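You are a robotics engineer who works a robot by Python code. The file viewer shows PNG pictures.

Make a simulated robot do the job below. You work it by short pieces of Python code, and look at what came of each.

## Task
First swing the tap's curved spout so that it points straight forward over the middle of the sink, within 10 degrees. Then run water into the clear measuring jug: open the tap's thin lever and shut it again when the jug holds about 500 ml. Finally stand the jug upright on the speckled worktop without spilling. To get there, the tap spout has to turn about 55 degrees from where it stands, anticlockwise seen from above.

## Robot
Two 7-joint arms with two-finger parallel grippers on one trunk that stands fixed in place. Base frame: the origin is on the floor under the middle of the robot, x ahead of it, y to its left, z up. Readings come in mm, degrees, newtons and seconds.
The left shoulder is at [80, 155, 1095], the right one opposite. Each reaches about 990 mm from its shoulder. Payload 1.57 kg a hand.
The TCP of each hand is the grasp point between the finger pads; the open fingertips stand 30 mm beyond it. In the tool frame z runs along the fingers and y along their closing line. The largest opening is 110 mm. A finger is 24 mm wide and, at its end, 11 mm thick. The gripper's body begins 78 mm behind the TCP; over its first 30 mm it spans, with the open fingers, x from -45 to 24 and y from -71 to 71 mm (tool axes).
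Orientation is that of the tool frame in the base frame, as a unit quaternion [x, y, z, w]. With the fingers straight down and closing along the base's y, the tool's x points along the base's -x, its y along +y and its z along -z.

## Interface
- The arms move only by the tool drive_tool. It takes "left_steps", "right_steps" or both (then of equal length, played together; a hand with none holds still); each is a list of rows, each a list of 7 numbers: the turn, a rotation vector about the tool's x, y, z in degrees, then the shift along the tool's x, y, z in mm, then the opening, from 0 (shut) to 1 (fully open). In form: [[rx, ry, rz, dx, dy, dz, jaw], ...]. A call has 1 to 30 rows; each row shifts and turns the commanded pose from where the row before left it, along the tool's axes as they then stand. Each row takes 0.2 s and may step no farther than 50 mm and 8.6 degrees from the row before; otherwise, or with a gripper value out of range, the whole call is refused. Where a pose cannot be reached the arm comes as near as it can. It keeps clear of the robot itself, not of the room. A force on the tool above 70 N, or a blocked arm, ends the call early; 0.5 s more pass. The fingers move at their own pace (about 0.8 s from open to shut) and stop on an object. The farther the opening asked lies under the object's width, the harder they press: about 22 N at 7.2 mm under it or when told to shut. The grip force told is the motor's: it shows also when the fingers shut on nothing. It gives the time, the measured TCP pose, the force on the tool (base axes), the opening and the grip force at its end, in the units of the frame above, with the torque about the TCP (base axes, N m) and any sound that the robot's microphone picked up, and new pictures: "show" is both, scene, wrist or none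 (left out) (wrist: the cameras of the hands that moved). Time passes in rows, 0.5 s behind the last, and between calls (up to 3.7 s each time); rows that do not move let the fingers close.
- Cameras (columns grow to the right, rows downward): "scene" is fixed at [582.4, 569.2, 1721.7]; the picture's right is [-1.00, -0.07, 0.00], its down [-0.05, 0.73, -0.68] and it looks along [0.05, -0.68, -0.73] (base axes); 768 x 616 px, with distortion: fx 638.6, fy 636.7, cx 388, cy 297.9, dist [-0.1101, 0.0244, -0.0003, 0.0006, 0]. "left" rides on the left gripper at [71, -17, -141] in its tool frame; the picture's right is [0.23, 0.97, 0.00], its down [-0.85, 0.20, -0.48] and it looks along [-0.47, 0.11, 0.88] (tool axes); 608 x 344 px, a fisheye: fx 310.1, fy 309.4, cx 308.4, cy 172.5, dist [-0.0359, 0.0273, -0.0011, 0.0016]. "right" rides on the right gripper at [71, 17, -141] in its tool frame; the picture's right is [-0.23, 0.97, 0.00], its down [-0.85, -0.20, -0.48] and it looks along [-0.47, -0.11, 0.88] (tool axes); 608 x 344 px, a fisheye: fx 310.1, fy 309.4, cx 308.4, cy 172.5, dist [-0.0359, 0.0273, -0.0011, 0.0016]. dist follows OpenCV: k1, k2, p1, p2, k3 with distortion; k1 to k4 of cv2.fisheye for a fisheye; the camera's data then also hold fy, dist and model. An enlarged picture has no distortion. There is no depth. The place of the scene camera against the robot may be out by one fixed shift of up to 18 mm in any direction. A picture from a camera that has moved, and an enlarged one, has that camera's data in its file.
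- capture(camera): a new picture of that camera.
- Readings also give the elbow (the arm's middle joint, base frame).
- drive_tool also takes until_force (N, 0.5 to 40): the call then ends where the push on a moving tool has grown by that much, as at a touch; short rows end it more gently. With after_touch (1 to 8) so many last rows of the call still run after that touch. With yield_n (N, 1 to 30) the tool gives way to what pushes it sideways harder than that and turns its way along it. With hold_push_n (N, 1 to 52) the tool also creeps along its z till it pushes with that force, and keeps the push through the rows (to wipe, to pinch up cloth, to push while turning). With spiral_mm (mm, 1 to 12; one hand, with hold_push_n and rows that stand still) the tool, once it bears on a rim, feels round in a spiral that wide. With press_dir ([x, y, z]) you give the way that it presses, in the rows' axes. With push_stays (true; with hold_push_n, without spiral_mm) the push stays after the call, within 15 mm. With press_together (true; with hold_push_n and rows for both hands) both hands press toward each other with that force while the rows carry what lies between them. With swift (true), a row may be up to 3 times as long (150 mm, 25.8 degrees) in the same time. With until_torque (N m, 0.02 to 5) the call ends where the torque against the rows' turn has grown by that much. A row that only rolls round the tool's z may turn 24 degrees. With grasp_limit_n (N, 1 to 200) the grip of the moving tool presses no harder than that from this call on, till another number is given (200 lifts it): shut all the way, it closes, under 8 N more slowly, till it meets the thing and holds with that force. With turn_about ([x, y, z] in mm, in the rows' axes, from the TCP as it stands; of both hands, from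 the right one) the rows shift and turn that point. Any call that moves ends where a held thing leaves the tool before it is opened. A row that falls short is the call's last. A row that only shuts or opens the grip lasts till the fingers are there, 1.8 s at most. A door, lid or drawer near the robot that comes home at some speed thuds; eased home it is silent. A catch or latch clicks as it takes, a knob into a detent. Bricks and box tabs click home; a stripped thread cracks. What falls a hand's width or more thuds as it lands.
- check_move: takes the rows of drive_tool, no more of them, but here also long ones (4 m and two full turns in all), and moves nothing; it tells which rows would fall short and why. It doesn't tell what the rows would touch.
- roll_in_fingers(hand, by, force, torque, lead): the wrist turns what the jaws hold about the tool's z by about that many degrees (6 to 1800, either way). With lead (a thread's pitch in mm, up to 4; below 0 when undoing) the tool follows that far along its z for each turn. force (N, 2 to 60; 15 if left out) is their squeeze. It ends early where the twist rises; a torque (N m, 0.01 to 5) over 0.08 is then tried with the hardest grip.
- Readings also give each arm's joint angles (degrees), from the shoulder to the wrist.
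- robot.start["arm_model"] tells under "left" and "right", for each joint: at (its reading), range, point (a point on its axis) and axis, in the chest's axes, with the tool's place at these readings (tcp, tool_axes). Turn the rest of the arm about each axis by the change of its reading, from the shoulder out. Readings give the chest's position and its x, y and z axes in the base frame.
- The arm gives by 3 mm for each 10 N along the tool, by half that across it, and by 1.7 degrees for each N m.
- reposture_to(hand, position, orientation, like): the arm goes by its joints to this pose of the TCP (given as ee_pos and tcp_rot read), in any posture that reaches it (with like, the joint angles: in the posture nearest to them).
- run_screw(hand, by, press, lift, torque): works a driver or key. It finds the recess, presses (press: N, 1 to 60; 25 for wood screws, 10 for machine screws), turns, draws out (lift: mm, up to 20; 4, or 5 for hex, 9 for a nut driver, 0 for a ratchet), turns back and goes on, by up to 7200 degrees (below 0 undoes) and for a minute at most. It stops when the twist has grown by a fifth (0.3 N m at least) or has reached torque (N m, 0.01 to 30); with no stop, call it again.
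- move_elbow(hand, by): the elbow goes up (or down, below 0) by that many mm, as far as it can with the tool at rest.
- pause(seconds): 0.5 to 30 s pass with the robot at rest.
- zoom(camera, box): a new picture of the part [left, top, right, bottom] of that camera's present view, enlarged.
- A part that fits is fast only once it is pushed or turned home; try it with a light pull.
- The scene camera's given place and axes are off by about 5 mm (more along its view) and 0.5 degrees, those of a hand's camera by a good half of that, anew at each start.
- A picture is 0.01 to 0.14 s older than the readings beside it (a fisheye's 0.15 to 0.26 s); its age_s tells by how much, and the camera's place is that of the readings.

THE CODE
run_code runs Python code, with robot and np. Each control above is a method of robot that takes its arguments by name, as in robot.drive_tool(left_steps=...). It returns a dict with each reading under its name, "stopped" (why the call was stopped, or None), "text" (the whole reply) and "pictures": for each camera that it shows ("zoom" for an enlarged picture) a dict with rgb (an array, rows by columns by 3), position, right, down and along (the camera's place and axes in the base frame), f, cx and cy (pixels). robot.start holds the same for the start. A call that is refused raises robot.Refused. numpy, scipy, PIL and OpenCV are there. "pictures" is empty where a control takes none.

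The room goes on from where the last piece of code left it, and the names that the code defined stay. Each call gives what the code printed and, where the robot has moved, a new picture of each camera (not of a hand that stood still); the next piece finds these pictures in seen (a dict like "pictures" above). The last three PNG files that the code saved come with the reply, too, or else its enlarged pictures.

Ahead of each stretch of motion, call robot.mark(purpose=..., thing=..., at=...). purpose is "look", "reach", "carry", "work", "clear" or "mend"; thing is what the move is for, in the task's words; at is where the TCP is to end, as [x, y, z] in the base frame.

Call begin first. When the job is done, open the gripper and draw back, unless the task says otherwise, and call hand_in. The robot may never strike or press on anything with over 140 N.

Request:
begin()

```text
The code runs in /workdir/runs/start0.
t: 0.0
left_ee_pos: [501.6, 109.4, 1318.0]
left_tcp_rot: [0.0, 1.0, 0.0, 0.0]
left_wrist_force: [0.4, 0.2, 0.4]
left_ft_torque: [-0.03, 0.05, 0.0]
left_grip_width: 109.9
left_finger_force: 0.1
left_joint angles: [-15.4, 7.9, 0.7, 76.5, -9.0, 98.0, 15.0]
left_elbow: [168.5, 191.5, 1475.1]
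right_ee_pos: [426.9, -283.8, 1302.6]
right_tcp_rot: [0.0, 1.0, 0.0, -0.002]
right_wrist_force: [0.8, -0.2, 0.3]
right_ft_torque: [0.0, 0.01, 0.02]
right_grip_width: 109.7
right_finger_force: 0.1
right_joint angles: [9.2, -4.8, 0.0, 89.3, -9.1, 93.9, -9.9]
right_elbow: [84.9, -216.3, 1485.2]
chest position: [82.2, -0.2, 1095.4]
chest axes: [[1.0, 0.0, -0.0024], [0.0, 1.0, 0.0003], [0.0024, -0.0003, 1.0]]
at 0 s; pictures: scene, right, left
```

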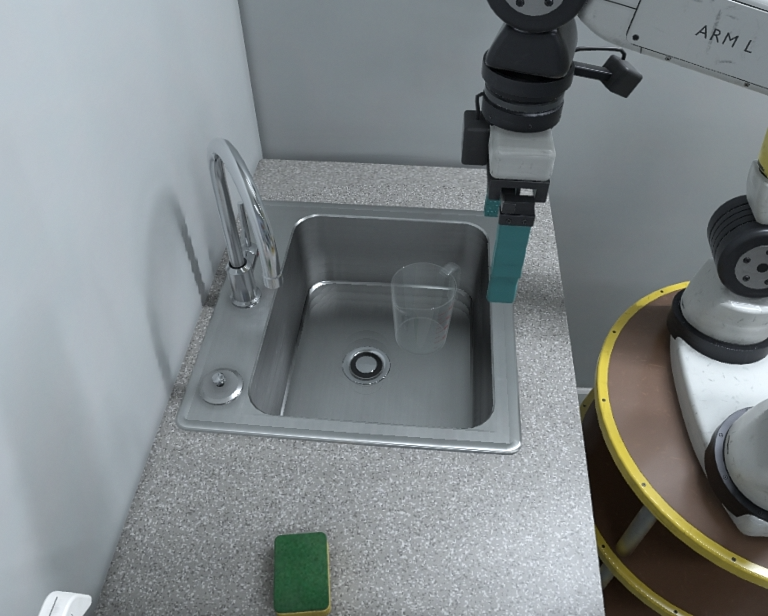

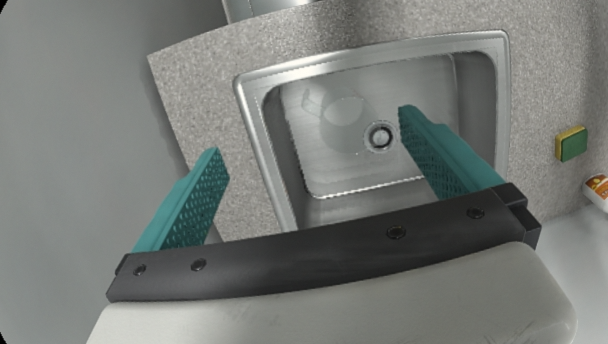

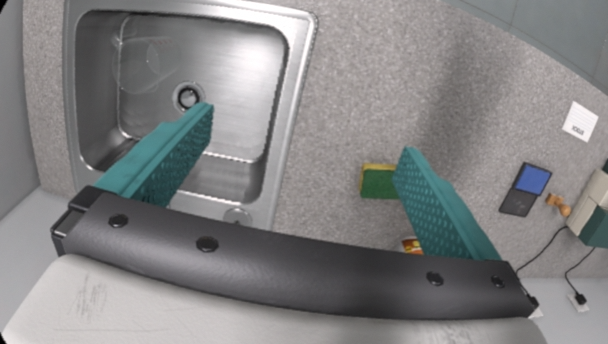

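```python
from PIL import Image
import cv2
S=robot.start
print(S.keys())
for k,p in S['pictures'].items():
    print(k,{a:b for a,b in p.items() if a!='rgb'})
print(S['arm_model'])
def save(p,n): Image.fromarray(p['rgb']).save(n)
z1=robot.zoom(camera='scene',box=[170,120,370,320])['pictures']['zoom']
z2=robot.zoom(camera='scene',box=[360,240,490,370])['pictures']['zoom']
print({a:b for a,b in z1.items() if a!='rgb'}, z1['rgb'].shape)
save(z1,'a.png');save(z2,'b.png')
```

```text
dict_keys(['stopped', 'text', 't', 'left_ee_pos', 'left_tcp_rot', 'left_wrist_force', 'left_ft_torque', 'left_grip_width', 'left_finger_force', 'left_joint angles', 'left_elbow', 'right_ee_pos', 'right_tcp_rot', 'right_wrist_force', 'right_ft_torque', 'right_grip_width', 'right_finger_force', 'right_joint angles', 'right_elbow', 'chest position', 'chest axes', 'pictures', 'arm_model'])
scene {'position': array([ 582.4,  569.2, 1721.7]), 'right': array([-0.9972, -0.0746,  0.    ]), 'down': array([-0.0544,  0.727 , -0.6845]), 'along': array([ 0.0511, -0.6826, -0.729 ]), 'f': 638.6, 'cx': 388.0, 'cy': 297.9, 'fy': 636.7, 'dist': array([-0.1101,  0.0244, -0.0003,  0.0006,  0.    ]), 'model': 'radial', 'age_s': 0.103}
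right {'position': array([ 356.2, -269.6, 1441.6]), 'right': array([2.281e-01, 9.736e-01, 1.000e-04]), 'down': array([ 0.8555, -0.2005,  0.4772]), 'along': array([ 0.4646, -0.1088, -0.8788]), 'f': 310.1, 'cx': 308.4, 'cy': 172.5, 'fy': 309.4, 'dist': array([-0.0359,  0.0273, -0.0011,  0.0016]), 'model': 'fisheye', 'age_s': 0.218}
left {'position': array([ 430.2,   92.3, 1461. ]), 'right': array([-2.266e-01,  9.740e-01, -1.000e-04]), 'down': array([0.855 , 0.199 , 0.4789]), 'along': array([ 0.4665,  0.1084, -0.8778]), 'f': 310.1, 'cx': 308.4, 'cy': 172.5, 'fy': 309.4, 'dist': array([-0.0359,  0.0273, -0.0011,  0.0016]), 'model': 'fisheye', 'age_s': 0.25}
{'left': {'at': [-15.42, 7.91, 0.65, 76.47, -9.01, 98.0, 15.0], 'range': [[-129.0, 129.0], [-84.0, 118.0], [-147.0, 147.0], [2.0, 147.0], [-164.0, 164.0], [-115.0, 115.0], [-172.0, 172.0]], 'point': [[-2.2, 131.4, -147.8], [-2.6, 155.3, 0.3], [12.7, 169.7, 116.0], [85.2, 191.9, 382.7], [187.9, 170.6, 436.3], [414.0, 110.0, 470.1], [414.3, 110.0, 400.1]], 'axis': [[-0.0023, 0.1596, 0.9872], [0.2662, 0.9517, -0.1532], [-0.1303, -0.122, -0.9839], [0.2771, 0.9484, -0.1543], [-0.956, 0.2561, -0.1429], [0.2586, 0.966, 0.0007], [-0.0037, 0.0003, 1.0]], 'slides': [False, False, False, False, False, False, False], 'tcp': [414.9, 110.0, 227.1], 'tool_axes': [[-1.0, -0.0002, -0.0037], [-0.0002, 1.0, -0.0003], [0.0037, -0.0003, -1.0]]}, 'right': {'at': [9.18, -4.81, 0.0, 89.34, -9.06, 93.88, -9.92], 'range': [[-129.0, 129.0], [-84.0, 118.0], [-147.0, 147.0], [2.0, 147.0], [-164.0, 164.0], [-115.0, 115.0], [-172.0, 172.0]], 'point': [[-2.3, -130.8, -147.7], [-2.6, -154.7, 0.4], [-12.6, -171.7, 116.3], [1.9, -218.2, 389.3], [107.5, -242.8, 435.2], [339.9, -283.5, 452.0], [340.2, -283.5, 382.0]], 'axis': [[0.0023, 0.159, -0.9873], [0.1591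, 0.9746, 0.1573], [-0.0852, -0.1452, 0.9857], [0.1591, 0.9746, 0.1573], [0.9825, -0.1719, 0.0713], [0.1723, 0.985, 0.0003], [0.0037, -0.0004, -1.0]], 'slides': [False, False, False, False, False, False, False], 'tcp': [340.8, -283.6, 209.0], 'tool_axes': [[-1.0, 0.0, -0.0037], [0.0, 1.0, -0.0004], [0.0037, -0.0004, -1.0]]}}
{'position': array([ 582.4,  569.2, 1721.7]), 'right': array([-0.9972, -0.0746,  0.    ]), 'down': array([-0.0544,  0.727 , -0.6845]), 'along': array([ 0.0511, -0.6826, -0.729 ]), 'f': 1915.2, 'cx': 745.1, 'cy': 546.8, 'age_s': 0.103} (614, 768, 3)
at 0 s; pictures: a.png, b.png
```

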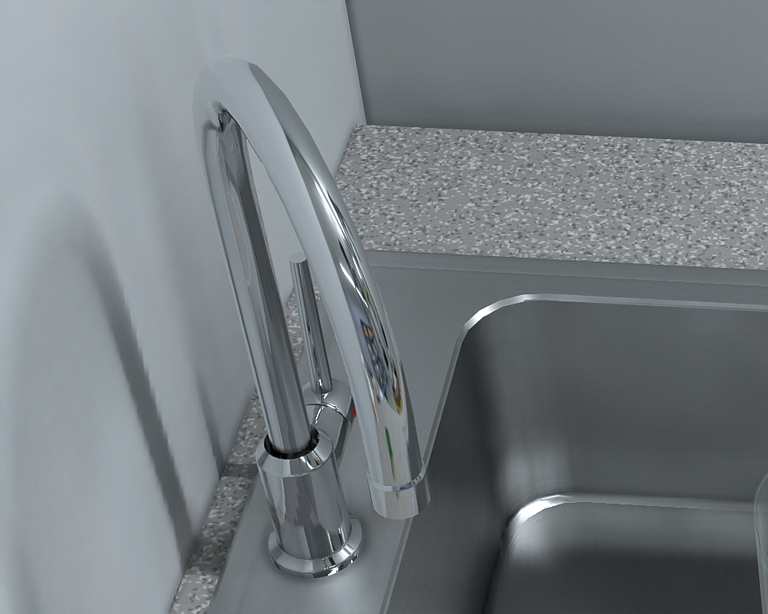

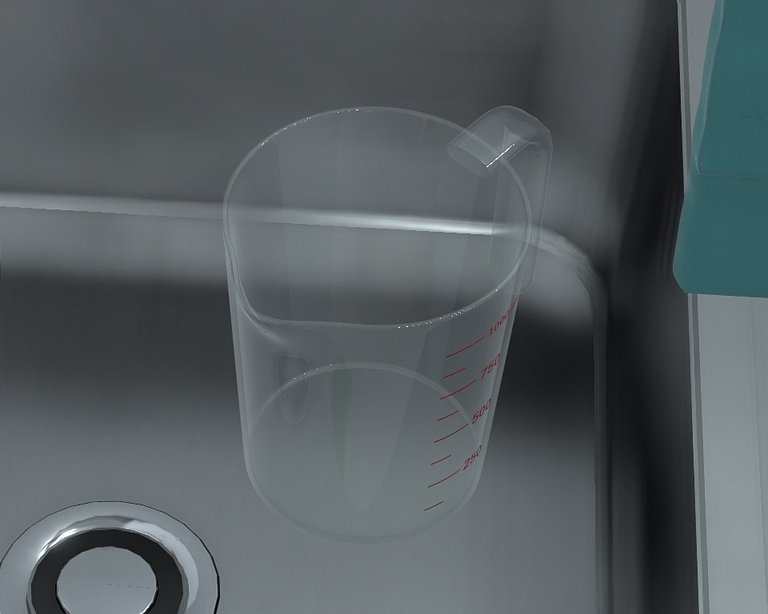

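```python
zr=robot.zoom(camera='right',box=[280,60,410,180])['pictures']['zoom']
zl=robot.zoom(camera='left',box=[90,10,220,130])['pictures']['zoom']
zs=robot.zoom(camera='scene',box=[170,170,560,470])['pictures']['zoom']
for z in (zr,zl,zs): print({a:b for a,b in z.items() if a!='rgb'}, z['rgb'].shape)
save(zr,'a.png');save(zl,'b.png');save(zs,'c.png')
```

```text
{'position': array([ 356.2, -269.6, 1441.6]), 'right': array([2.281e-01, 9.736e-01, 1.000e-04]), 'down': array([ 0.8555, -0.2005,  0.4772]), 'along': array([ 0.4646, -0.1088, -0.8788]), 'f': 1332.9, 'cx': 128.4, 'cy': 552.7, 'age_s': 0.218} (608, 608, 3)
{'position': array([ 430.2,   92.3, 1461. ]), 'right': array([-2.266e-01,  9.740e-01, -1.000e-04]), 'down': array([0.855 , 0.199 , 0.4789]), 'along': array([ 0.4665,  0.1084, -0.8778]), 'f': 880.8, 'cx': 868.8, 'cy': 690.7, 'age_s': 0.25} (608, 608, 3)
{'position': array([ 582.4,  569.2, 1721.7]), 'right': array([-0.9972, -0.0746,  0.    ]), 'down': array([-0.0544,  0.727 , -0.6845]), 'along': array([ 0.0511, -0.6826, -0.729 ]), 'f': 1233.8, 'cx': 430.5, 'cy': 262.7, 'age_s': 0.103} (614, 768, 3)
at 0 s; pictures: a.png, b.png, c.png
```

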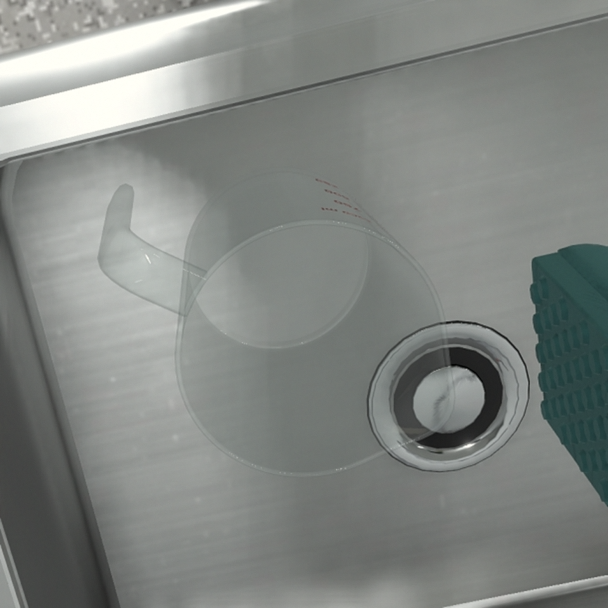

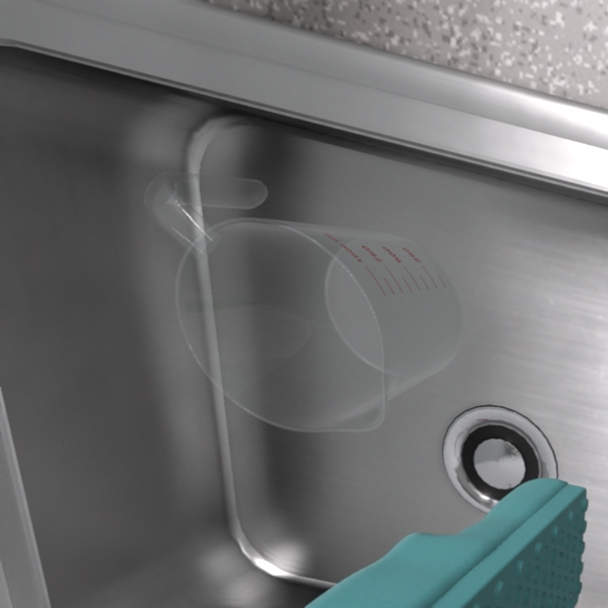

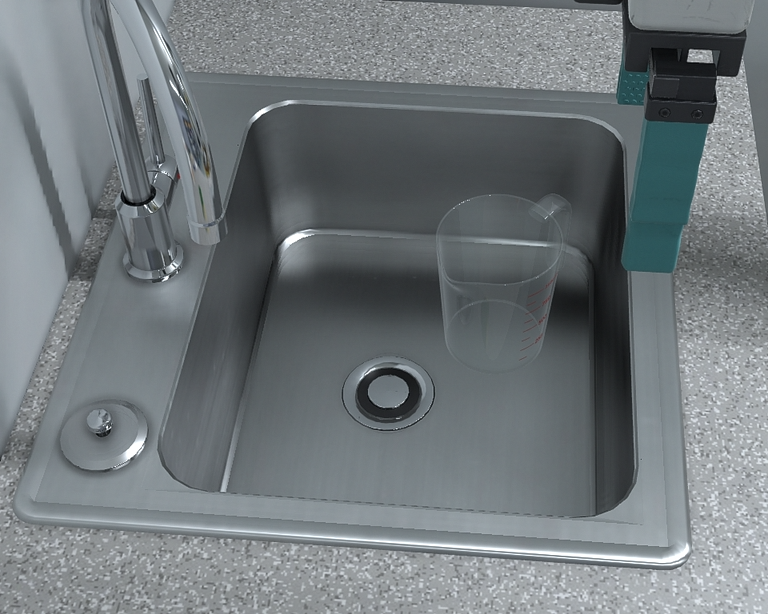

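```python
from scipy.spatial.transform import Rotation as Rot
from scipy.optimize import least_squares
np.set_printoptions(precision=2,suppress=True)
def camR(p): return np.array([p['right'],p['down'],p['along']],float)
def Kof(p): return np.array([[p['f'],0,p['cx']],[0,p.get('fy',p['f']),p['cy']],[0,0,1.]])
def ray(p,uv):
    uv=np.array(uv,float).reshape(1,1,2);K=Kof(p)
    if 'dist' in p and p.get('model')=='fisheye':
        n=cv2.fisheye.undistortPoints(uv,K,np.array(p['dist'],float)).ravel()
    elif 'dist' in p:
        n=cv2.undistortPoints(uv,K,np.array(p['dist'],float)).ravel()
    else:
        n=np.array([(uv[0,0,0]-K[0,2])/K[0,0],(uv[0,0,1]-K[1,2])/K[1,1]])
    d=camR(p).T@np.array([n[0],n[1],1.]);return np.array(p['position'],float),d/np.linalg.norm(d)
def proj(p,X):
    X=np.atleast_2d(np.array(X,float));c=(X-p['position'])@camR(p).T;K=Kof(p)
    if 'dist' in p and p.get('model')=='fisheye':
        o=cv2.fisheye.projectPoints(c.reshape(-1,1,3),np.zeros(3),np.zeros(3),K,np.array(p['dist'],float))[0]
    else:
        o=cv2.projectPoints(c.reshape(-1,1,3),np.zeros(3),np.zeros(3),K,np.array(p.get('dist',np.zeros(5)),float))[0]
    return o.reshape(-1,2)
def tri(*obs):
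    A=np.zeros((3,3));b=np.zeros(3);rs=[ray(p,uv) for p,uv in obs]
    for o,d in rs:
        M=np.eye(3)-np.outer(d,d);A+=M;b+=M@o
    X=np.linalg.solve(A,b)
    return X,[round(float(np.linalg.norm(np.cross(X-o,d))),1) for o,d in rs]
def onz(p,uv,z):
    o,d=ray(p,uv);return o+d*(z-o[2])/d[2]
P0=S['pictures']
print('drain',tri((zr,(449,399)),(zl,(499,464)),(zs,(388,392))), tri((zr,(449,399)),(zl,(499,464))))
print('handle bottom',tri((zr,(126,190)),(zl,(262,192))))
print('handle corner',tri((zr,(118,255)),(zl,(165,195)),(z2,(520,130))))
print('jug bottom',tri((zr,(276,260)),(zl,(393,303)),(z2,(364,453))))
print('jug top',tri((zr,(313,348)),(zl,(280,326)),(z2,(377,216))))
print('sponge',tri((P0['right'],(573,146)),(P0['left'],(383,182)),(P0['scene'],(301,572))))
print('plug',tri((P0['left'],(236,217)),(P0['scene'],(220,379))))
print('sink corner',tri((P0['right'],(508,31)),(P0['left'],(317,15)),(P0['scene'],(519,451))))
Image.fromarray(P0['left']['rgb']).resize((1216,688),Image.LANCZOS).save('a.png')
Image.fromarray(P0['right']['rgb']).resize((1216,688),Image.LANCZOS).save('b.png')
z3=robot.zoom(camera='scene',box=[200,200,320,320])['pictures']['zoom'];save(z3,'c.png');print(z3['f'])
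```

```text
drain (array([ 674.11, -160.14,  748.18]), [5.1, 1.9, 6.3]) (array([ 672.72, -158.95,  744.09]), [2.0, 2.0])
handle bottom (array([ 510.02, -306.74,  780.84]), [2.2, 2.2])
handle corner (array([ 517.23, -312.1 ,  870.98]), [3.7, 2.3, 5.7])
jug bottom (array([ 572.35, -240.37,  747.67]), [3.2, 3.0, 6.2])
jug top (array([ 571.86, -238.76,  891.9 ]), [5.1, 2.0, 7.0])
sponge (array([701.97, 305.06, 934.93]), [2.9, 5.8, 8.2])
plug (array([875.13,  22.  , 922.05]), [11.2, 11.2])
sink corner (array([424.21, 102.86, 917.2 ]), [2.0, 4.9, 6.8])
3220.6
at 0 s; pictures: a.png, b.png, c.png
```

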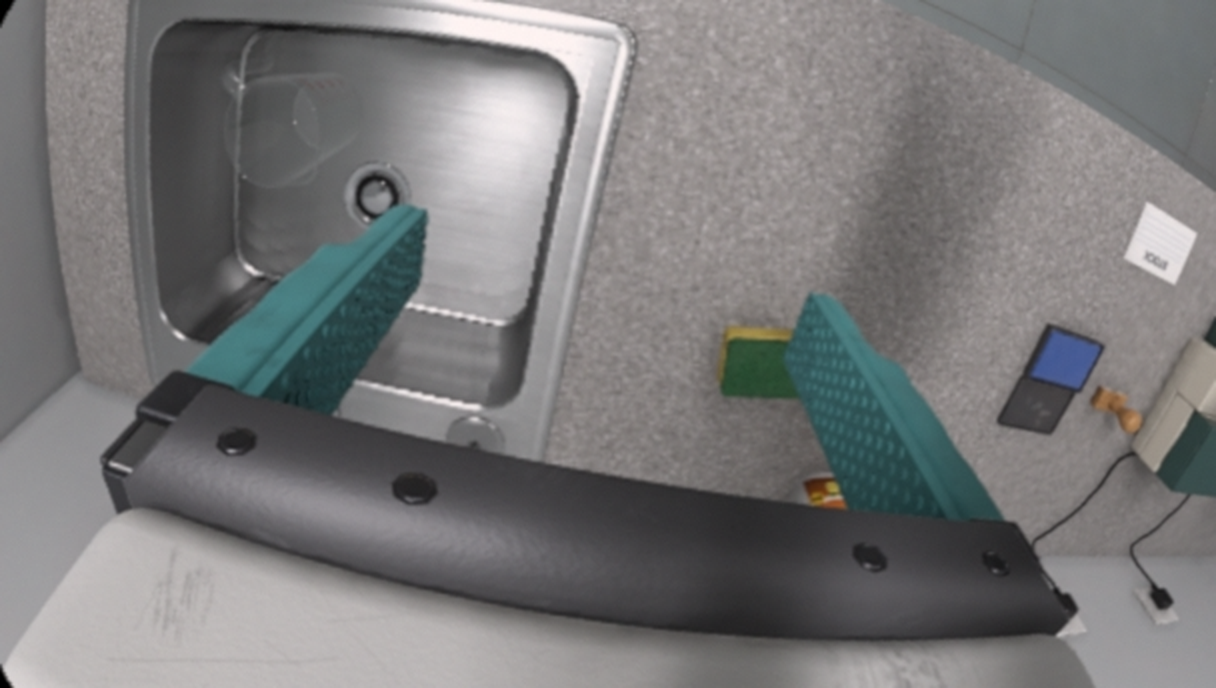

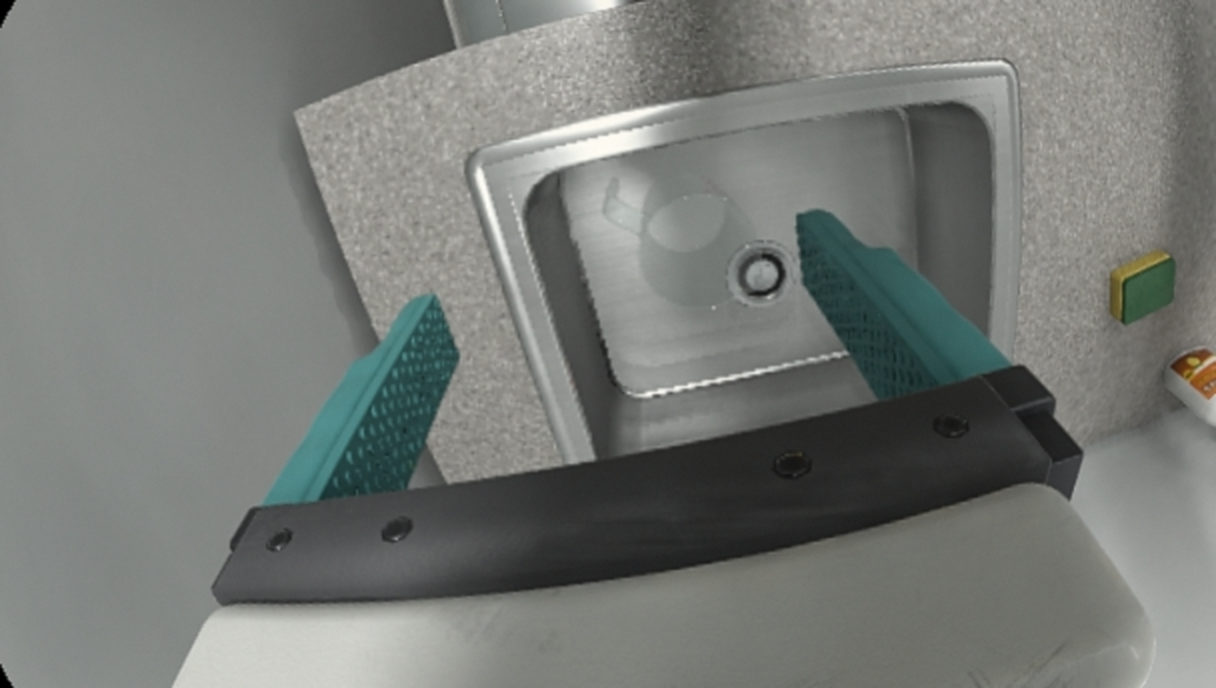

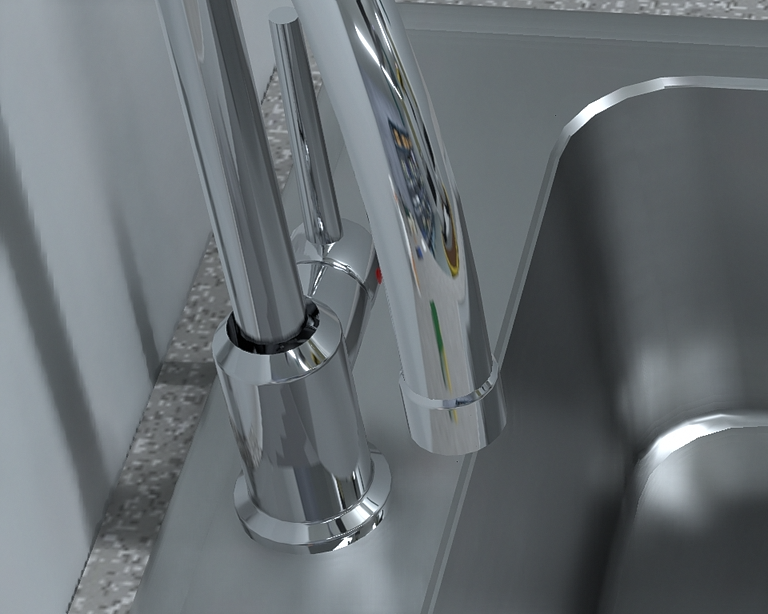

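```python
for n,ob,sc in [('drain',((zr,(449,399)),(zl,(499,464))),(zs,(388,392))),
 ('jugb',((zr,(276,260)),(zl,(393,303))),(z2,(364,453))),
 ('jugt',((zr,(313,348)),(zl,(280,326))),(z2,(377,216))),
 ('corner',((P0['right'],(507,31)),(P0['left'],(316.5,15.5))),(zs,(686,562)))]:
    X,e=tri(*ob);o,d=ray(*sc);v=X-o;print(n,X,e,'scene shift',v-d*(v@d))
print('tap base',onz(z3,(313,500),915))
for uv in [(17,519),(688,563),(158,440),(290,101),(600,116),(637,470),(220,490),(600,517)]: print(uv,onz(zs,uv,915))
print('wall',onz(z3,(158,362),910),onz(z3,(67,613),910),onz(z1,(356,125),910))
zg=robot.zoom(camera='scene',box=[440,160,600,320])['pictures']['zoom']
im=zg['rgb'].copy()
T=np.array(S['left_ee_pos'])
for dx in(-12,12):
  for dy in (55,66,-55,-66):
    u=proj(zg,T+[dx,dy,-30])[0];cv2.circle(im,tuple(np.round(u).astype(int)),2,(255,0,0),-1)
Image.fromarray(im).save('a.png')
z4=robot.zoom(camera='scene',box=[180,125,300,245])['pictures']['zoom'];save(z4,'b.png')
```

```text
drain [ 672.72 -158.95  744.09] [2.0, 2.0] scene shift [-6.56  5.47 -4.78]
jugb [ 569.59 -239.21  746.85] [0.1, 0.1] scene shift [-8.26  3.31 -2.72]
jugt [ 568.03 -237.12  892.92] [1.5, 1.5] scene shift [-10.17   2.54  -2.43]
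corner [421.71 103.98 912.59] [1.0, 1.0] scene shift [-8.57  5.46 -1.57]
tap base [ 886.7  -168.19  915.  ]
(17, 519) [928.72 100.12 915.  ]
(688, 563) [429.04  99.72 915.  ]
(158, 440) [839.34  21.58 915.  ]
(290, 101) [ 799.17 -401.66  915.  ]
(600, 116) [ 483.46 -401.52  915.  ]
(637, 470) [462.98  21.59 915.  ]
(220, 490) [781.66  63.6  915.  ]
(600, 517) [492.37  65.75 915.  ]
wall [ 959.83 -235.86  910.  ] [ 958.89 -115.44  910.  ] [ 955.34 -592.46  910.  ]
at 0 s; pictures: a.png, b.png
```

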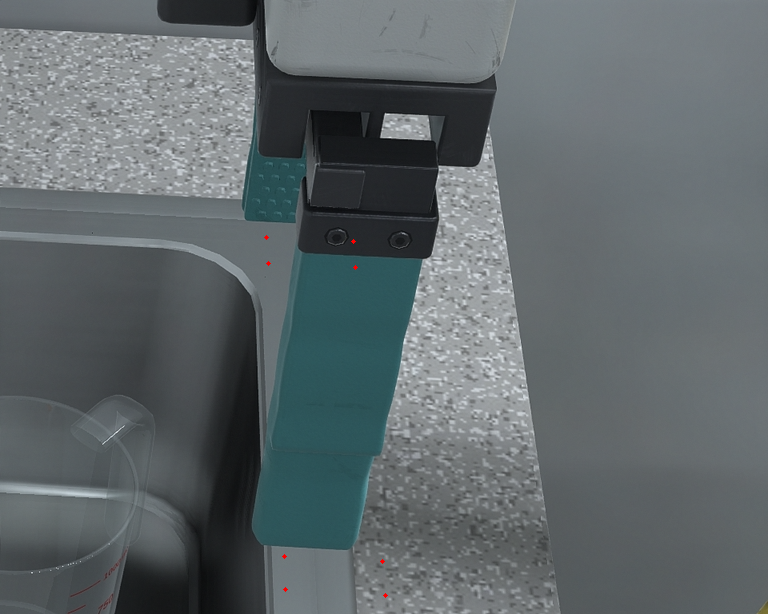

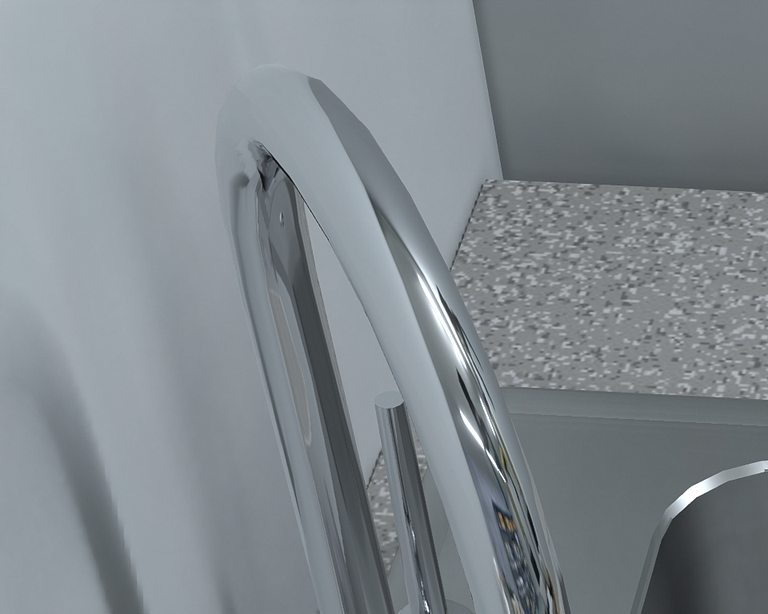

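```python
SH=np.array([-8.5,5.5,-4.5])
def sc(p):
    q=dict(p);q['position']=np.array(p['position'])+SH;return q
B=onz(sc(z3),(314,503),914);print('base',B)
sil=[(z4,u) for u in [(316,613),(290,500),(262,370),(235,250),(219,170),(217,130),(230,95),(252,69),(278,64),(320,78),(368,130),(450,272),(490,365),(530,470),(567,613),(395,613),(365,470),(335,340),(302,195),(345,280),(390,370),(455,545),(475,613)]]+[(z3,u) for u in [(236,318),(305,305),(400,370),(492,355),(382,280)]]
rays=[ray(sc(p),u) for p,u in sil]
def curve(x,n=200):
    bx,by,phi,R,H,rt,ze=x;e=np.array([np.cos(np.radians(phi)),np.sin(np.radians(phi)),0]);b=np.array([bx,by,0]);Z=np.array([0,0,1.])
    a=np.linspace(0,np.pi,n)[:,None]
    return np.vstack([b+Z*np.linspace(960,H,n)[:,None],b+e*R*(1-np.cos(a))+Z*(H+R*np.sin(a)),b+2*R*e+Z*np.linspace(H,ze,n//3)[:,None]])
def res(x):
    C=curve(x);r=[np.linalg.norm(np.cross(C-o,d),axis=1).min()-x[5] for o,d in rays]
    o,d=ray(sc(z3),(458,418));r+=list(np.cross(C[-1]-o,d))
    r+=[(x[0]-B[0]),(x[1]-B[1]),(x[2]-125)/5];return r
f=least_squares(res,[B[0],B[1],125,90,1150,12,1120]);print(f.x,np.abs(f.fun).max());SP=f.x
print('tip',curve(SP)[-1])
# lever on the plane x = base x
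for n,uv in [('lever top',(283,16)),('lever foot',(324,238))]:
    o,d=ray(sc(z3),uv);print(n,o+d*(SP[0]-o[0])/d[0])
h1=robot.zoom(camera='right',box=[285,75,345,130])['pictures']['zoom']
h2=robot.zoom(camera='left',box=[100,15,155,65])['pictures']['zoom']
def enh(p,n):
    g=p['rgb'].astype(float);lo,hi=np.percentile(g,[2,90]);Image.fromarray(np.clip((g-lo)/(hi-lo)*255,0,255).astype(np.uint8)).save(n)
enh(h1,'a.png');enh(h2,'b.png');enh(z2,'c.png');print(h1['f'],h2['f'])
```

```text
base [ 876.21 -158.13  914.  ]
[ 875.5  -158.41  123.84   98.67 1167.17   11.34 1128.58] 1.3306547581024954
tip [ 765.6     5.5  1128.58]
lever top [ 875.5  -224.5  1071.53]
lever foot [ 875.5  -218.39  981.47]
2268.1 1785.9
at 0 s; pictures: a.png, b.png, c.png
```

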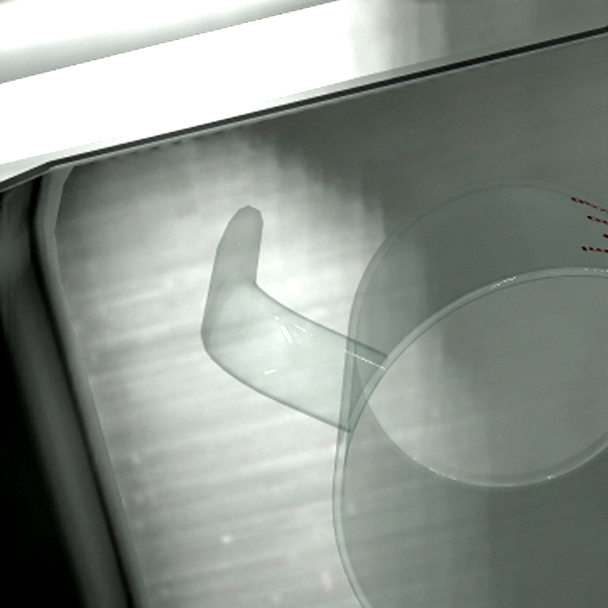

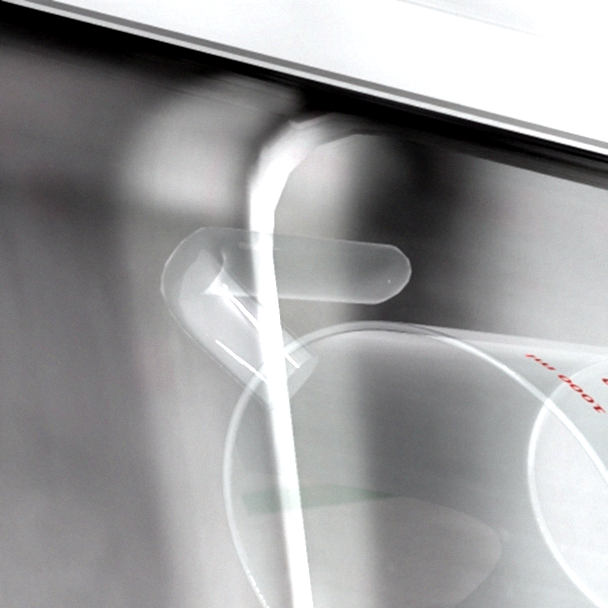

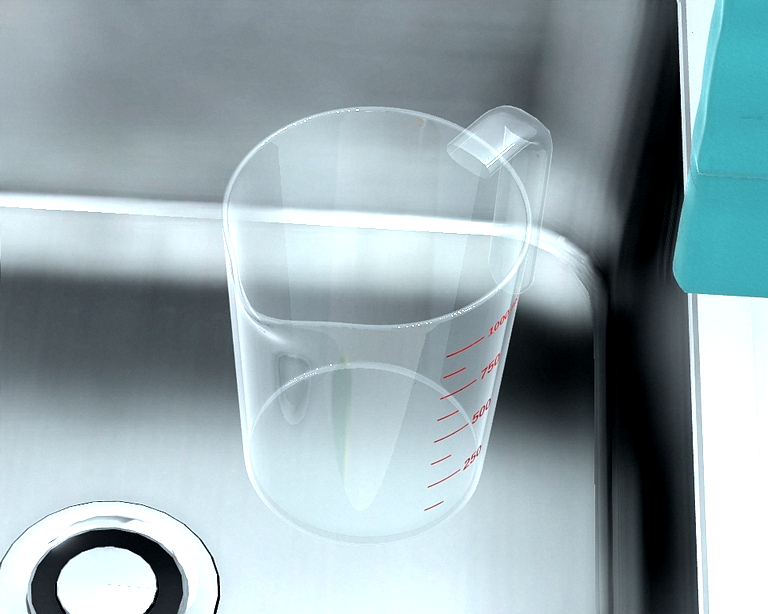

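```python
print('handle tip',tri((h1,(249,210)),(h2,(408,270))))
print('handle root',tri((h1,(369,394)),(h2,(297,382)),(sc(z2),(473,160))))
print('handle corner',tri((h1,(232,315)),(h2,(200,262)),(sc(z2),(525,135))))
rim=[(zr,u) for u in [(177,360),(200,283),(260,234),(330,221),(400,251),(440,312),(380,455),(310,475),(230,452),(190,405)]]+[(zl,u) for u in [(177,295),(200,237),(250,220),(310,238),(360,288),(383,350),(290,430),(230,400),(190,348)]]+[(sc(z2),u) for u in [(224,215),(262,143),(360,107),(450,123),(515,180),(530,230),(490,297),(410,326)]]
bot=[(zr,u) for u in [(275,347),(340,322),(367,262),(215,322)]]+[(zl,u) for u in [(327,290),(345,340),(380,368),(462,320),(440,366)]]+[(sc(z2),u) for u in [(365,364),(290,381),(450,394),(365,543),(248,465),(480,465)]]
for n,pts,z in(('rim',rim,892),('bot',bot,746)):
    f=least_squares(lambda x:[np.linalg.norm(onz(p,u,x[2])[:2]-x[:2])-x[3] for p,u in pts],[570,-238,z,55]);print(n,f.x,np.abs(f.fun).max())

def frame(az,down,cam='below'):
    # tool z along azimuth az, pitched down by `down`; camera (tool +x) below/behind
    a,d=np.radians([az,down]);z=np.array([np.cos(a)*np.cos(d),np.sin(a)*np.cos(d),-np.sin(d)]);y=np.array([-np.sin(a),np.cos(a),0])
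    if cam!='below': y=-y
    return Rot.from_matrix(np.array([np.cross(y,z),y,z]).T)
from scipy.spatial.transform import Slerp
from scipy.interpolate import CubicSpline
CMD={h:(np.array(S[h+'_ee_pos'],float),Rot.from_quat(S[h+'_tcp_rot']),1.0) for h in('left','right')}
def rows_of(start,poses):
    p,R,_=start;out=[]
    for q,Q,j in poses:
        out.append([float(v) for v in list((R.inv()*Q).as_rotvec(degrees=True))+list(R.inv().apply(np.array(q,float)-p))+[j]]);p,R=np.array(q,float),Q
    return out
def chk(h,poses):
    r=robot.check_move(**{h+'_steps':rows_of(CMD[h],poses)});print(r['text']);return r
AX=SP[:2].copy()
def tip(phi,z=1155,r=197): return np.array([AX[0]+r*np.cos(np.radians(phi)),AX[1]+r*np.sin(np.radians(phi)),z])
for az0,az1,dn in[(-40,-20,20),(-55,-20,20),(-30,-30,30),(-30,-20,10)]:
    print(az0,az1,dn)
    R0=frame(az0,dn)
    r=chk('left',[(tip(124)-R0.apply([0,0,90]),R0,.6),(tip(124),R0,.6),(tip(152),frame((az0+az1)/2,dn),.3),(tip(180),frame(az1,dn),.3),(tip(180)-frame(az1,dn).apply([0,0,70]),frame(az1,dn),.6)])
print(r.keys())
```

```text
handle tip (array([ 509.72, -306.66,  776.16]), [2.7, 2.7])
handle root (array([ 535.13, -280.72,  879.51]), [0.8, 1.9, 2.7])
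handle corner (array([ 511.99, -311.92,  865.27]), [0.4, 2.1, 1.8])
rim [ 571.33 -238.11  889.3    58.9 ] 3.726155218238837
bot [ 570.19 -238.35  745.43   49.16] 2.229611427270619
-40 -20 20
every row is in reach
-55 -20 20
every row is in reach
-30 -30 30
every row is in reach
-30 -20 10
left hand would fall short: row 4, 5 (row 4: the arm would meet the other arm; short by 32.0 mm and 2.0 degrees; another posture of the arm reaches the last pose)
dict_keys(['stopped', 'text', 'left hand would fall short', 'pictures'])
at 0 s; pictures: scene
```

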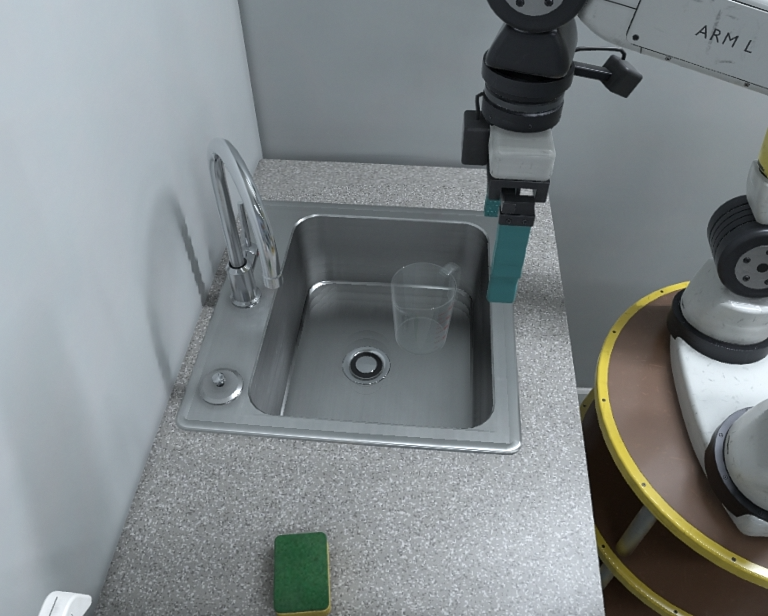

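```python
def chk2(L,Rr):
    r=robot.check_move(left_steps=rows_of(CMD['left'],L),right_steps=rows_of(CMD['right'],Rr));print(r['text'])
Ra,Rb=frame(-45,20),frame(-20,20)
RL=frame(22,30);LV=np.array([875.5,-223,1052.])
r0=CMD['right'];rpre=(LV-RL.apply([0,0,100]),RL,.35);rg=(LV,RL,.35)
L=[(tip(124,1162),Ra,.6),(tip(180,1162),Rb,.3),(tip(180,1162)-Rb.apply([0,0,70]),Rb,.5),(tip(180,1162)-Rb.apply([0,0,70]),Rb,.5),([510,-310,960],frame(50,90),.5),([510,-310,845],frame(50,90),.5),([584,-158,870],frame(0,90),0),([584,-158,870],frame(0,90),0),([520,-80,1040],frame(0,90),0),([470,220,1040],frame(0,90),0)]
Rr=[r0,r0,r0,rpre,rpre,rpre,rpre,rg,rpre,rpre]
chk2(L,Rr)
```

```text
left hand would fall short: row 5, 6 (row 5: the arm would meet the other arm; short by 67.0 mm and 21.0 degrees; another posture of the arm reaches the last pose)
at 0 s; pictures: scene
```

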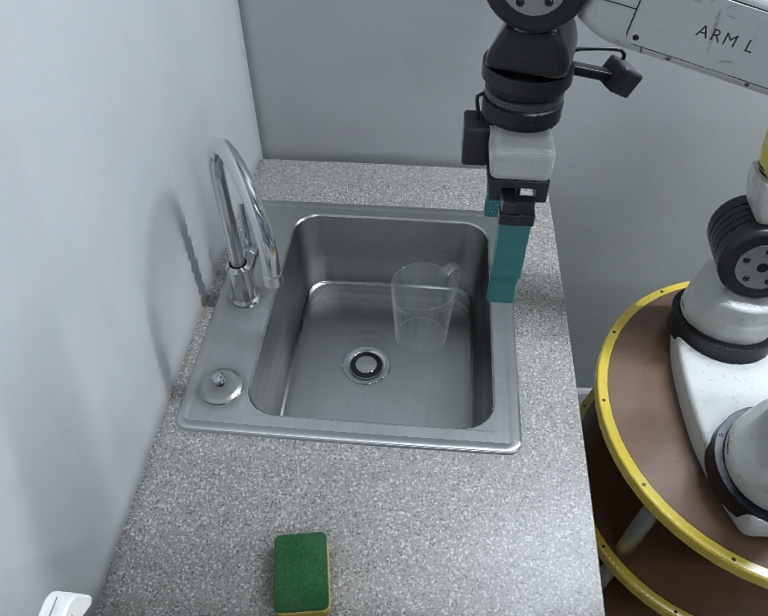

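```python
L=[(tip(124,1162),Ra,.6),(tip(180,1162),Rb,.3),(tip(180,1162)-Rb.apply([0,0,60]),Rb,.5),([570,-200,1000],frame(10,55),.5),([510,-310,940],frame(50,90),.5),([510,-310,845],frame(50,90),.5),([584,-158,870],frame(0,90),0),([584,-158,870],frame(0,90),0),([584,-158,870],frame(0,90),0),([520,-80,1040],frame(0,90),0),([470,220,1040],frame(0,90),0)]
chk2(L,[r0]*7+[rpre,rg,rpre,rpre])
rw=([640,-370,1300],frame(10,50),.6)
chk2(L,[r0,rw,rw,rw,rw,rw,rw,rpre,rg,rpre,rpre])
```

```text
every row is in reach
every row is in reach
at 0 s; pictures: scene
```

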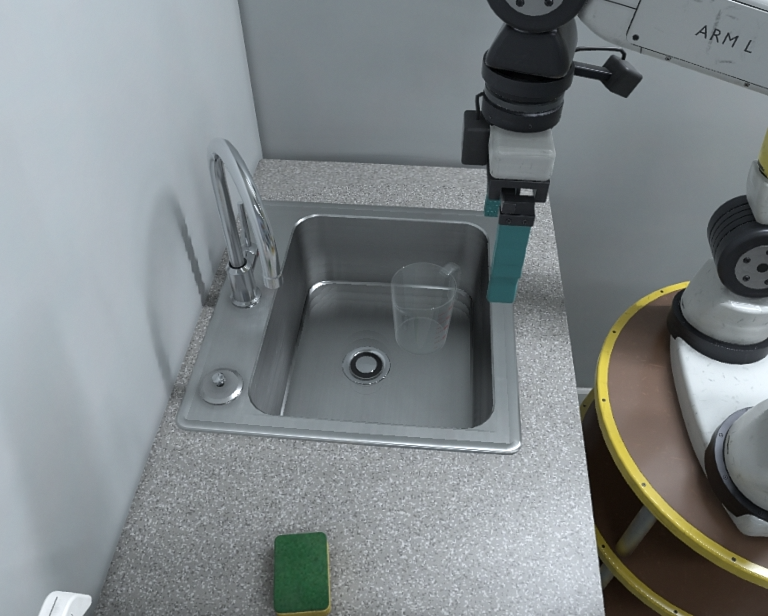

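```python
from scipy.spatial.transform import RotationSpline
from scipy.interpolate import PchipInterpolator
def plan(h,wps,v=42,w=7.5,n=None,nmin=2):
    W=[CMD[h]]+[(np.array(a,float),b,c) for a,b,c in wps]
    P=np.array([a[0] for a in W]);Rs=Rot.concatenate([a[1] for a in W]);J=[a[2] for a in W]
    d=[max(np.linalg.norm(P[i+1]-P[i])/v,np.degrees((Rs[i].inv()*Rs[i+1]).magnitude())/w,1e-3) for i in range(len(W)-1)]
    t=np.r_[0,np.cumsum(d)];fp=PchipInterpolator(t,P);fr=Slerp(t,Rs)
    N=n or max(nmin,int(np.ceil(t[-1])))
    while True:
        k=np.arange(N);sp=np.minimum(1,np.minimum(k+1,N-k)/2.5);s=np.clip(np.cumsum(sp)/sp.sum()*t[-1],0,t[-1])
        poses=[(fp(u),fr(u),float(np.clip(np.interp(u,t,J),0,1))) for u in s];r=np.array(rows_of(CMD[h],poses))
        if n or (np.linalg.norm(r[:,:3],axis=1).max()<=w*1.05 and np.linalg.norm(r[:,3:6],axis=1).max()<=v*1.05): return poses
        N+=1
def brief(r,hs=('left','right')):
    print('t',r['t'],'stopped',r['stopped'],{k:v for k,v in r.items() if 'sound' in k or 'hear' in k})
    for h in hs: print(' ',h,*[f"{k}={r.get(h+'_'+k)}" for k in('ee_pos','wrist_force','ft_torque','grip_width','finger_force','joint angles','elbow')])
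def go(left=None,right=None,quiet=False,**kw):
    a={}
    for h,ps in(('left',left),('right',right)):
        if ps: a[h+'_steps']=rows_of(CMD[h],ps)
    r=robot.drive_tool(**a,**kw)
    for h,ps in(('left',left),('right',right)):
        if ps:
            CMD[h]=(np.array(ps[-1][0],float),ps[-1][1],ps[-1][2])
            if r['stopped'] or 'yield_n' in kw: CMD[h]=(np.array(r[h+'_ee_pos'],float),Rot.from_quat(r[h+'_tcp_rot']),ps[-1][2])
    if not quiet: brief(r,[h for h,ps in(('left',left),('right',right)) if ps])
    return r
pre=tip(124,1162)-Ra.apply([0,0,80])
robot.mark(purpose='reach',thing="the tap's curved spout",at=pre.tolist())
ps=plan('left',[(pre,Ra,.62)]);print(len(ps),pre)
r=go(left=ps)
```

```text
12 [ 712.18   58.06 1189.36]
t 3.9 stopped None {}
  left ee_pos=[709.6, 56.0, 1191.8] wrist_force=[-0.7, 0.5, -0.6] ft_torque=[0.03, -0.01, 0.01] grip_width=67.0 finger_force=0.0 joint angles=[13.1, 18.7, 11.0, 106.9, 87.6, 37.1, -121.6] elbow=[239.3, 243.0, 1444.1]
at 4 s; pictures: scene, left
```

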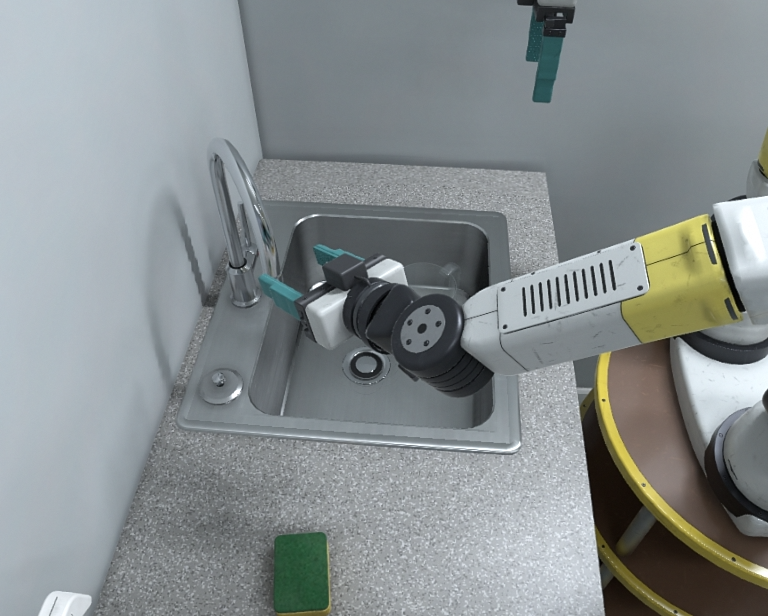

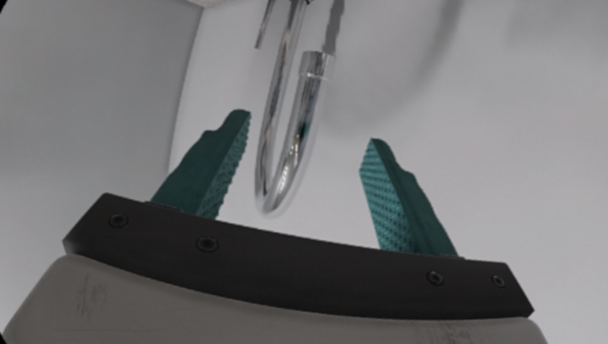

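```python
P1=dict(seen);pl=P1['left'];print(pl['position'])
y1=robot.zoom(camera='left',box=[200,0,400,225])['pictures']['zoom'];print(y1['position'],y1['f'])
im=y1['rgb'].copy()
for u in proj(y1,curve(SP,40)): cv2.circle(im,tuple(np.round(u).astype(int)),1,(255,0,0),-1)
for u in proj(y1,np.linspace([875.5,-224.5,1071.5],[875.5,-218.4,981.5],10)): cv2.circle(im,tuple(np.round(u).astype(int)),1,(0,255,0),-1)
Image.fromarray(im).resize((1216,1216),Image.LANCZOS).save('a.png')
print('nozzle',tri((pl,(319.5,53.5)),(sc(z3),(458,418))))
print('lever top',tri((pl,(257,48)),(sc(z3),(283,16))))
```

```text
[ 587.5  155.8 1175. ]
[ 587.5  155.8 1175. ] 720.4
nozzle (array([ 771.02,   -7.67, 1112.7 ]), [1.9, 1.9])
lever top (array([ 879.83, -233.13, 1063.37]), [1.2, 1.2])
at 4 s; pictures: a.png
```

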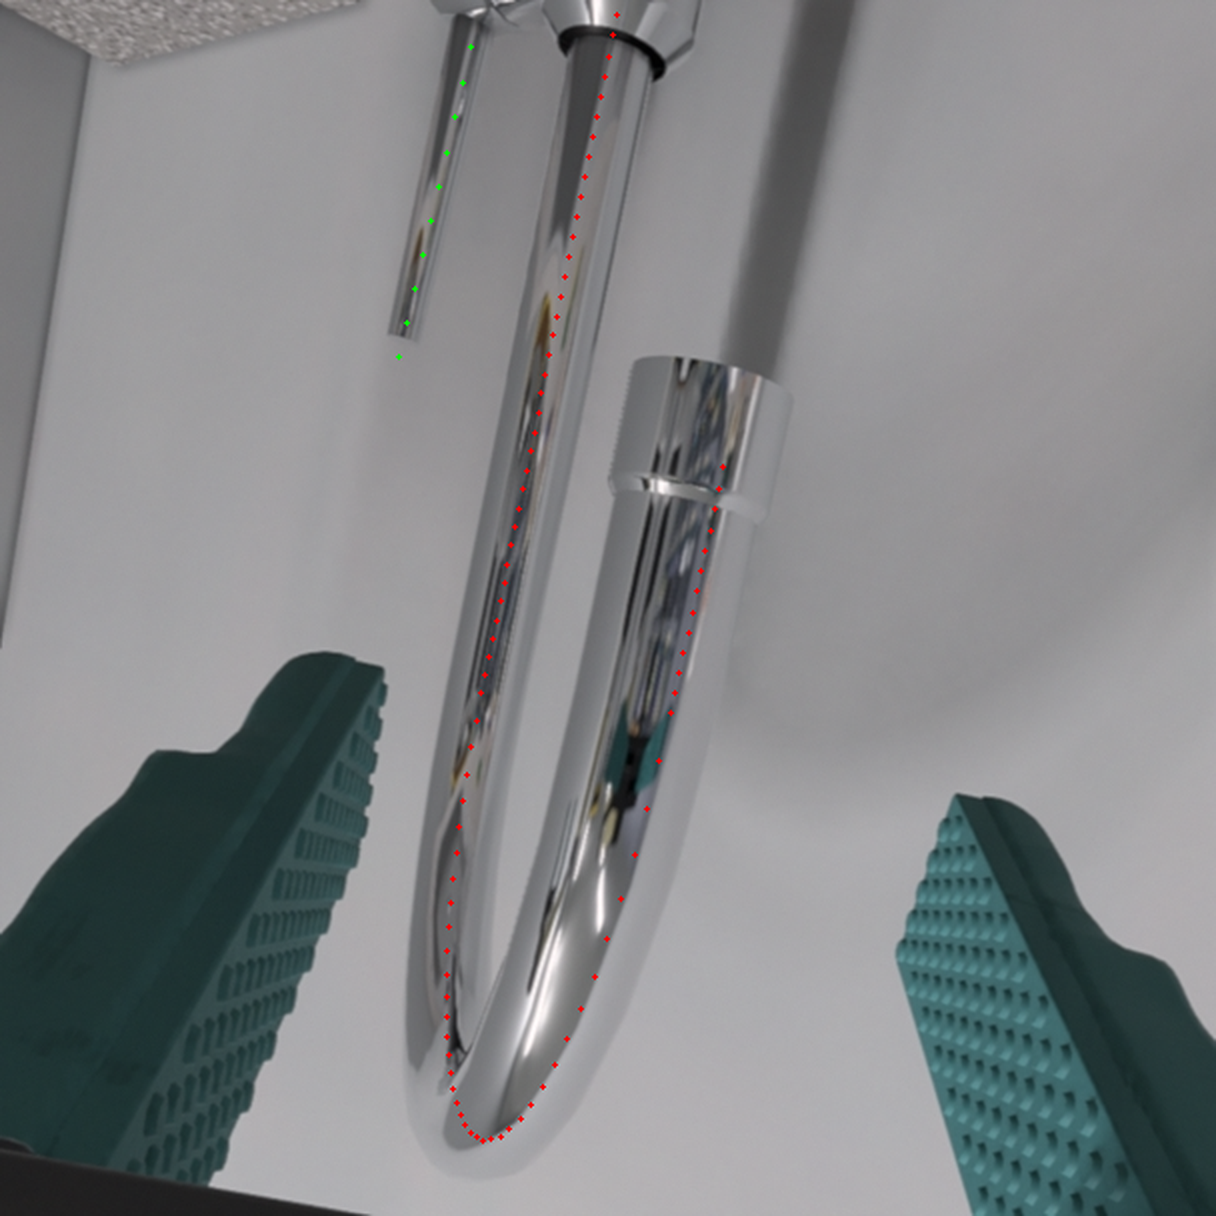

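```python
sil2=[(566,62),(540,210),(500,420),(462,620),(425,830),(406,1000),(412,1120),(470,1181),(560,1128),(630,1005),(690,820),(730,650),(757,525),(616,495),(590,630),(550,830),(655,85),(620,260),(585,430),(545,640),(508,850)]
rays=[ray(sc(p),u) for p,u in sil]+[ray(y1,(np.array(u)+.5)/2-.5) for u in sil2]
def res2(x):
    r=res(x)[:-3];o,d=ray(y1,(357,189));return r+list(np.cross(curve(x)[-1]-o,d))+[(x[0]-B[0])/2,(x[1]-B[1])/2]
f=least_squares(res2,[876,-159,125,92,1160,12,1113]);print(f.x,np.abs(f.fun).max(),curve(f.x)[-1]);SP2=f.x
print('collar',tri((y1,(306,26)),(sc(z3),(273,318))))
print('lever foot',tri((y1,(235,9)),(sc(z3),(324,234))),'top',tri((y1,(201.5,168)),(sc(z3),(283,16))))
```

```text
[ 874.03 -154.15  124.79   91.45 1173.12   11.52 1115.36] 2.4253015278478642 [ 769.67   -3.94 1115.36]
collar (array([ 881.12, -167.15,  988.47]), [3.1, 3.1])
lever foot (array([ 881.55, -231.26,  969.26]), [1.9, 1.9]) top (array([ 879.41, -231.58, 1064.44]), [1.4, 1.4])
at 4 s; pictures: none, as the robot has not moved
```

```python
AX=np.array([877.,-159.5]);RS=184
g=tip(125,1153,RS)
robot.mark(purpose='reach',thing="the tap's curved spout",at=g.tolist())
ps=plan('left',[(g,Ra,.42)],v=25)+[(g,Ra,.235),(g,Ra,.235)]
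r=go(left=ps)
```

```text
t 6.4 stopped None {}
  left ee_pos=[769.8, -8.4, 1154.5] wrist_force=[0.8, 0.2, -0.4] ft_torque=[-0.02, -0.01, -0.02] grip_width=25.9 finger_force=0.2 joint angles=[7.2, 29.9, 13.5, 97.9, 92.9, 29.6, -126.2] elbow=[306.6, 224.5, 1410.2]
at 6 s; pictures: scene, left
```

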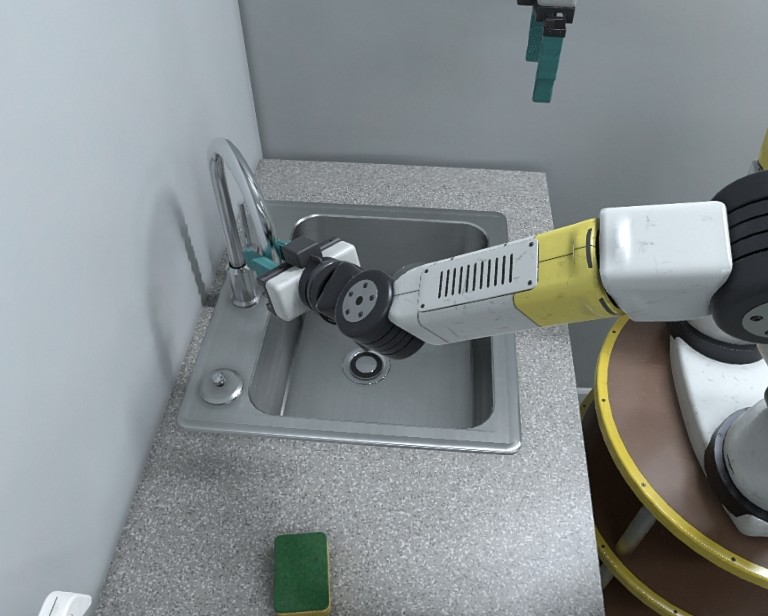

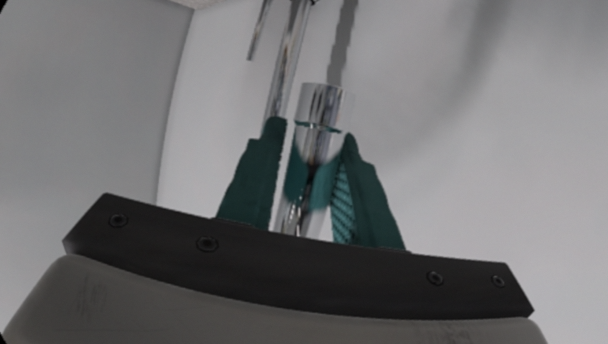

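```python
P2=dict(seen)
print('nozzle',tri((pl,(319.5,53.5)),(P2['left'],(327,89)),(sc(z3),(458,418))))
N=15;k=np.arange(N);sp=np.minimum(1,np.minimum(k+1,N-k)/3);s=np.cumsum(sp)/sp.sum()
ps=[(tip(125+55.7*u,1153,RS),frame(-45+25*u,20),.235) for u in s]
robot.mark(purpose='work',thing="the tap's curved spout",at=ps[-1][0].tolist())
r=go(left=ps)
```

```text
nozzle (array([ 770.81,   -7.61, 1113.03]), [2.1, 0.5, 1.6])
t 10.4 stopped None {}
  left ee_pos=[690.9, -162.7, 1154.3] wrist_force=[0.1, 0.4, -0.4] ft_torque=[-0.02, 0.02, -0.03] grip_width=26.1 finger_force=0.0 joint angles=[-76.7, 40.4, -59.5, 111.4, 162.3, 22.4, -138.7] elbow=[171.0, -48.1, 1419.0]
at 10 s; pictures: scene, left
```

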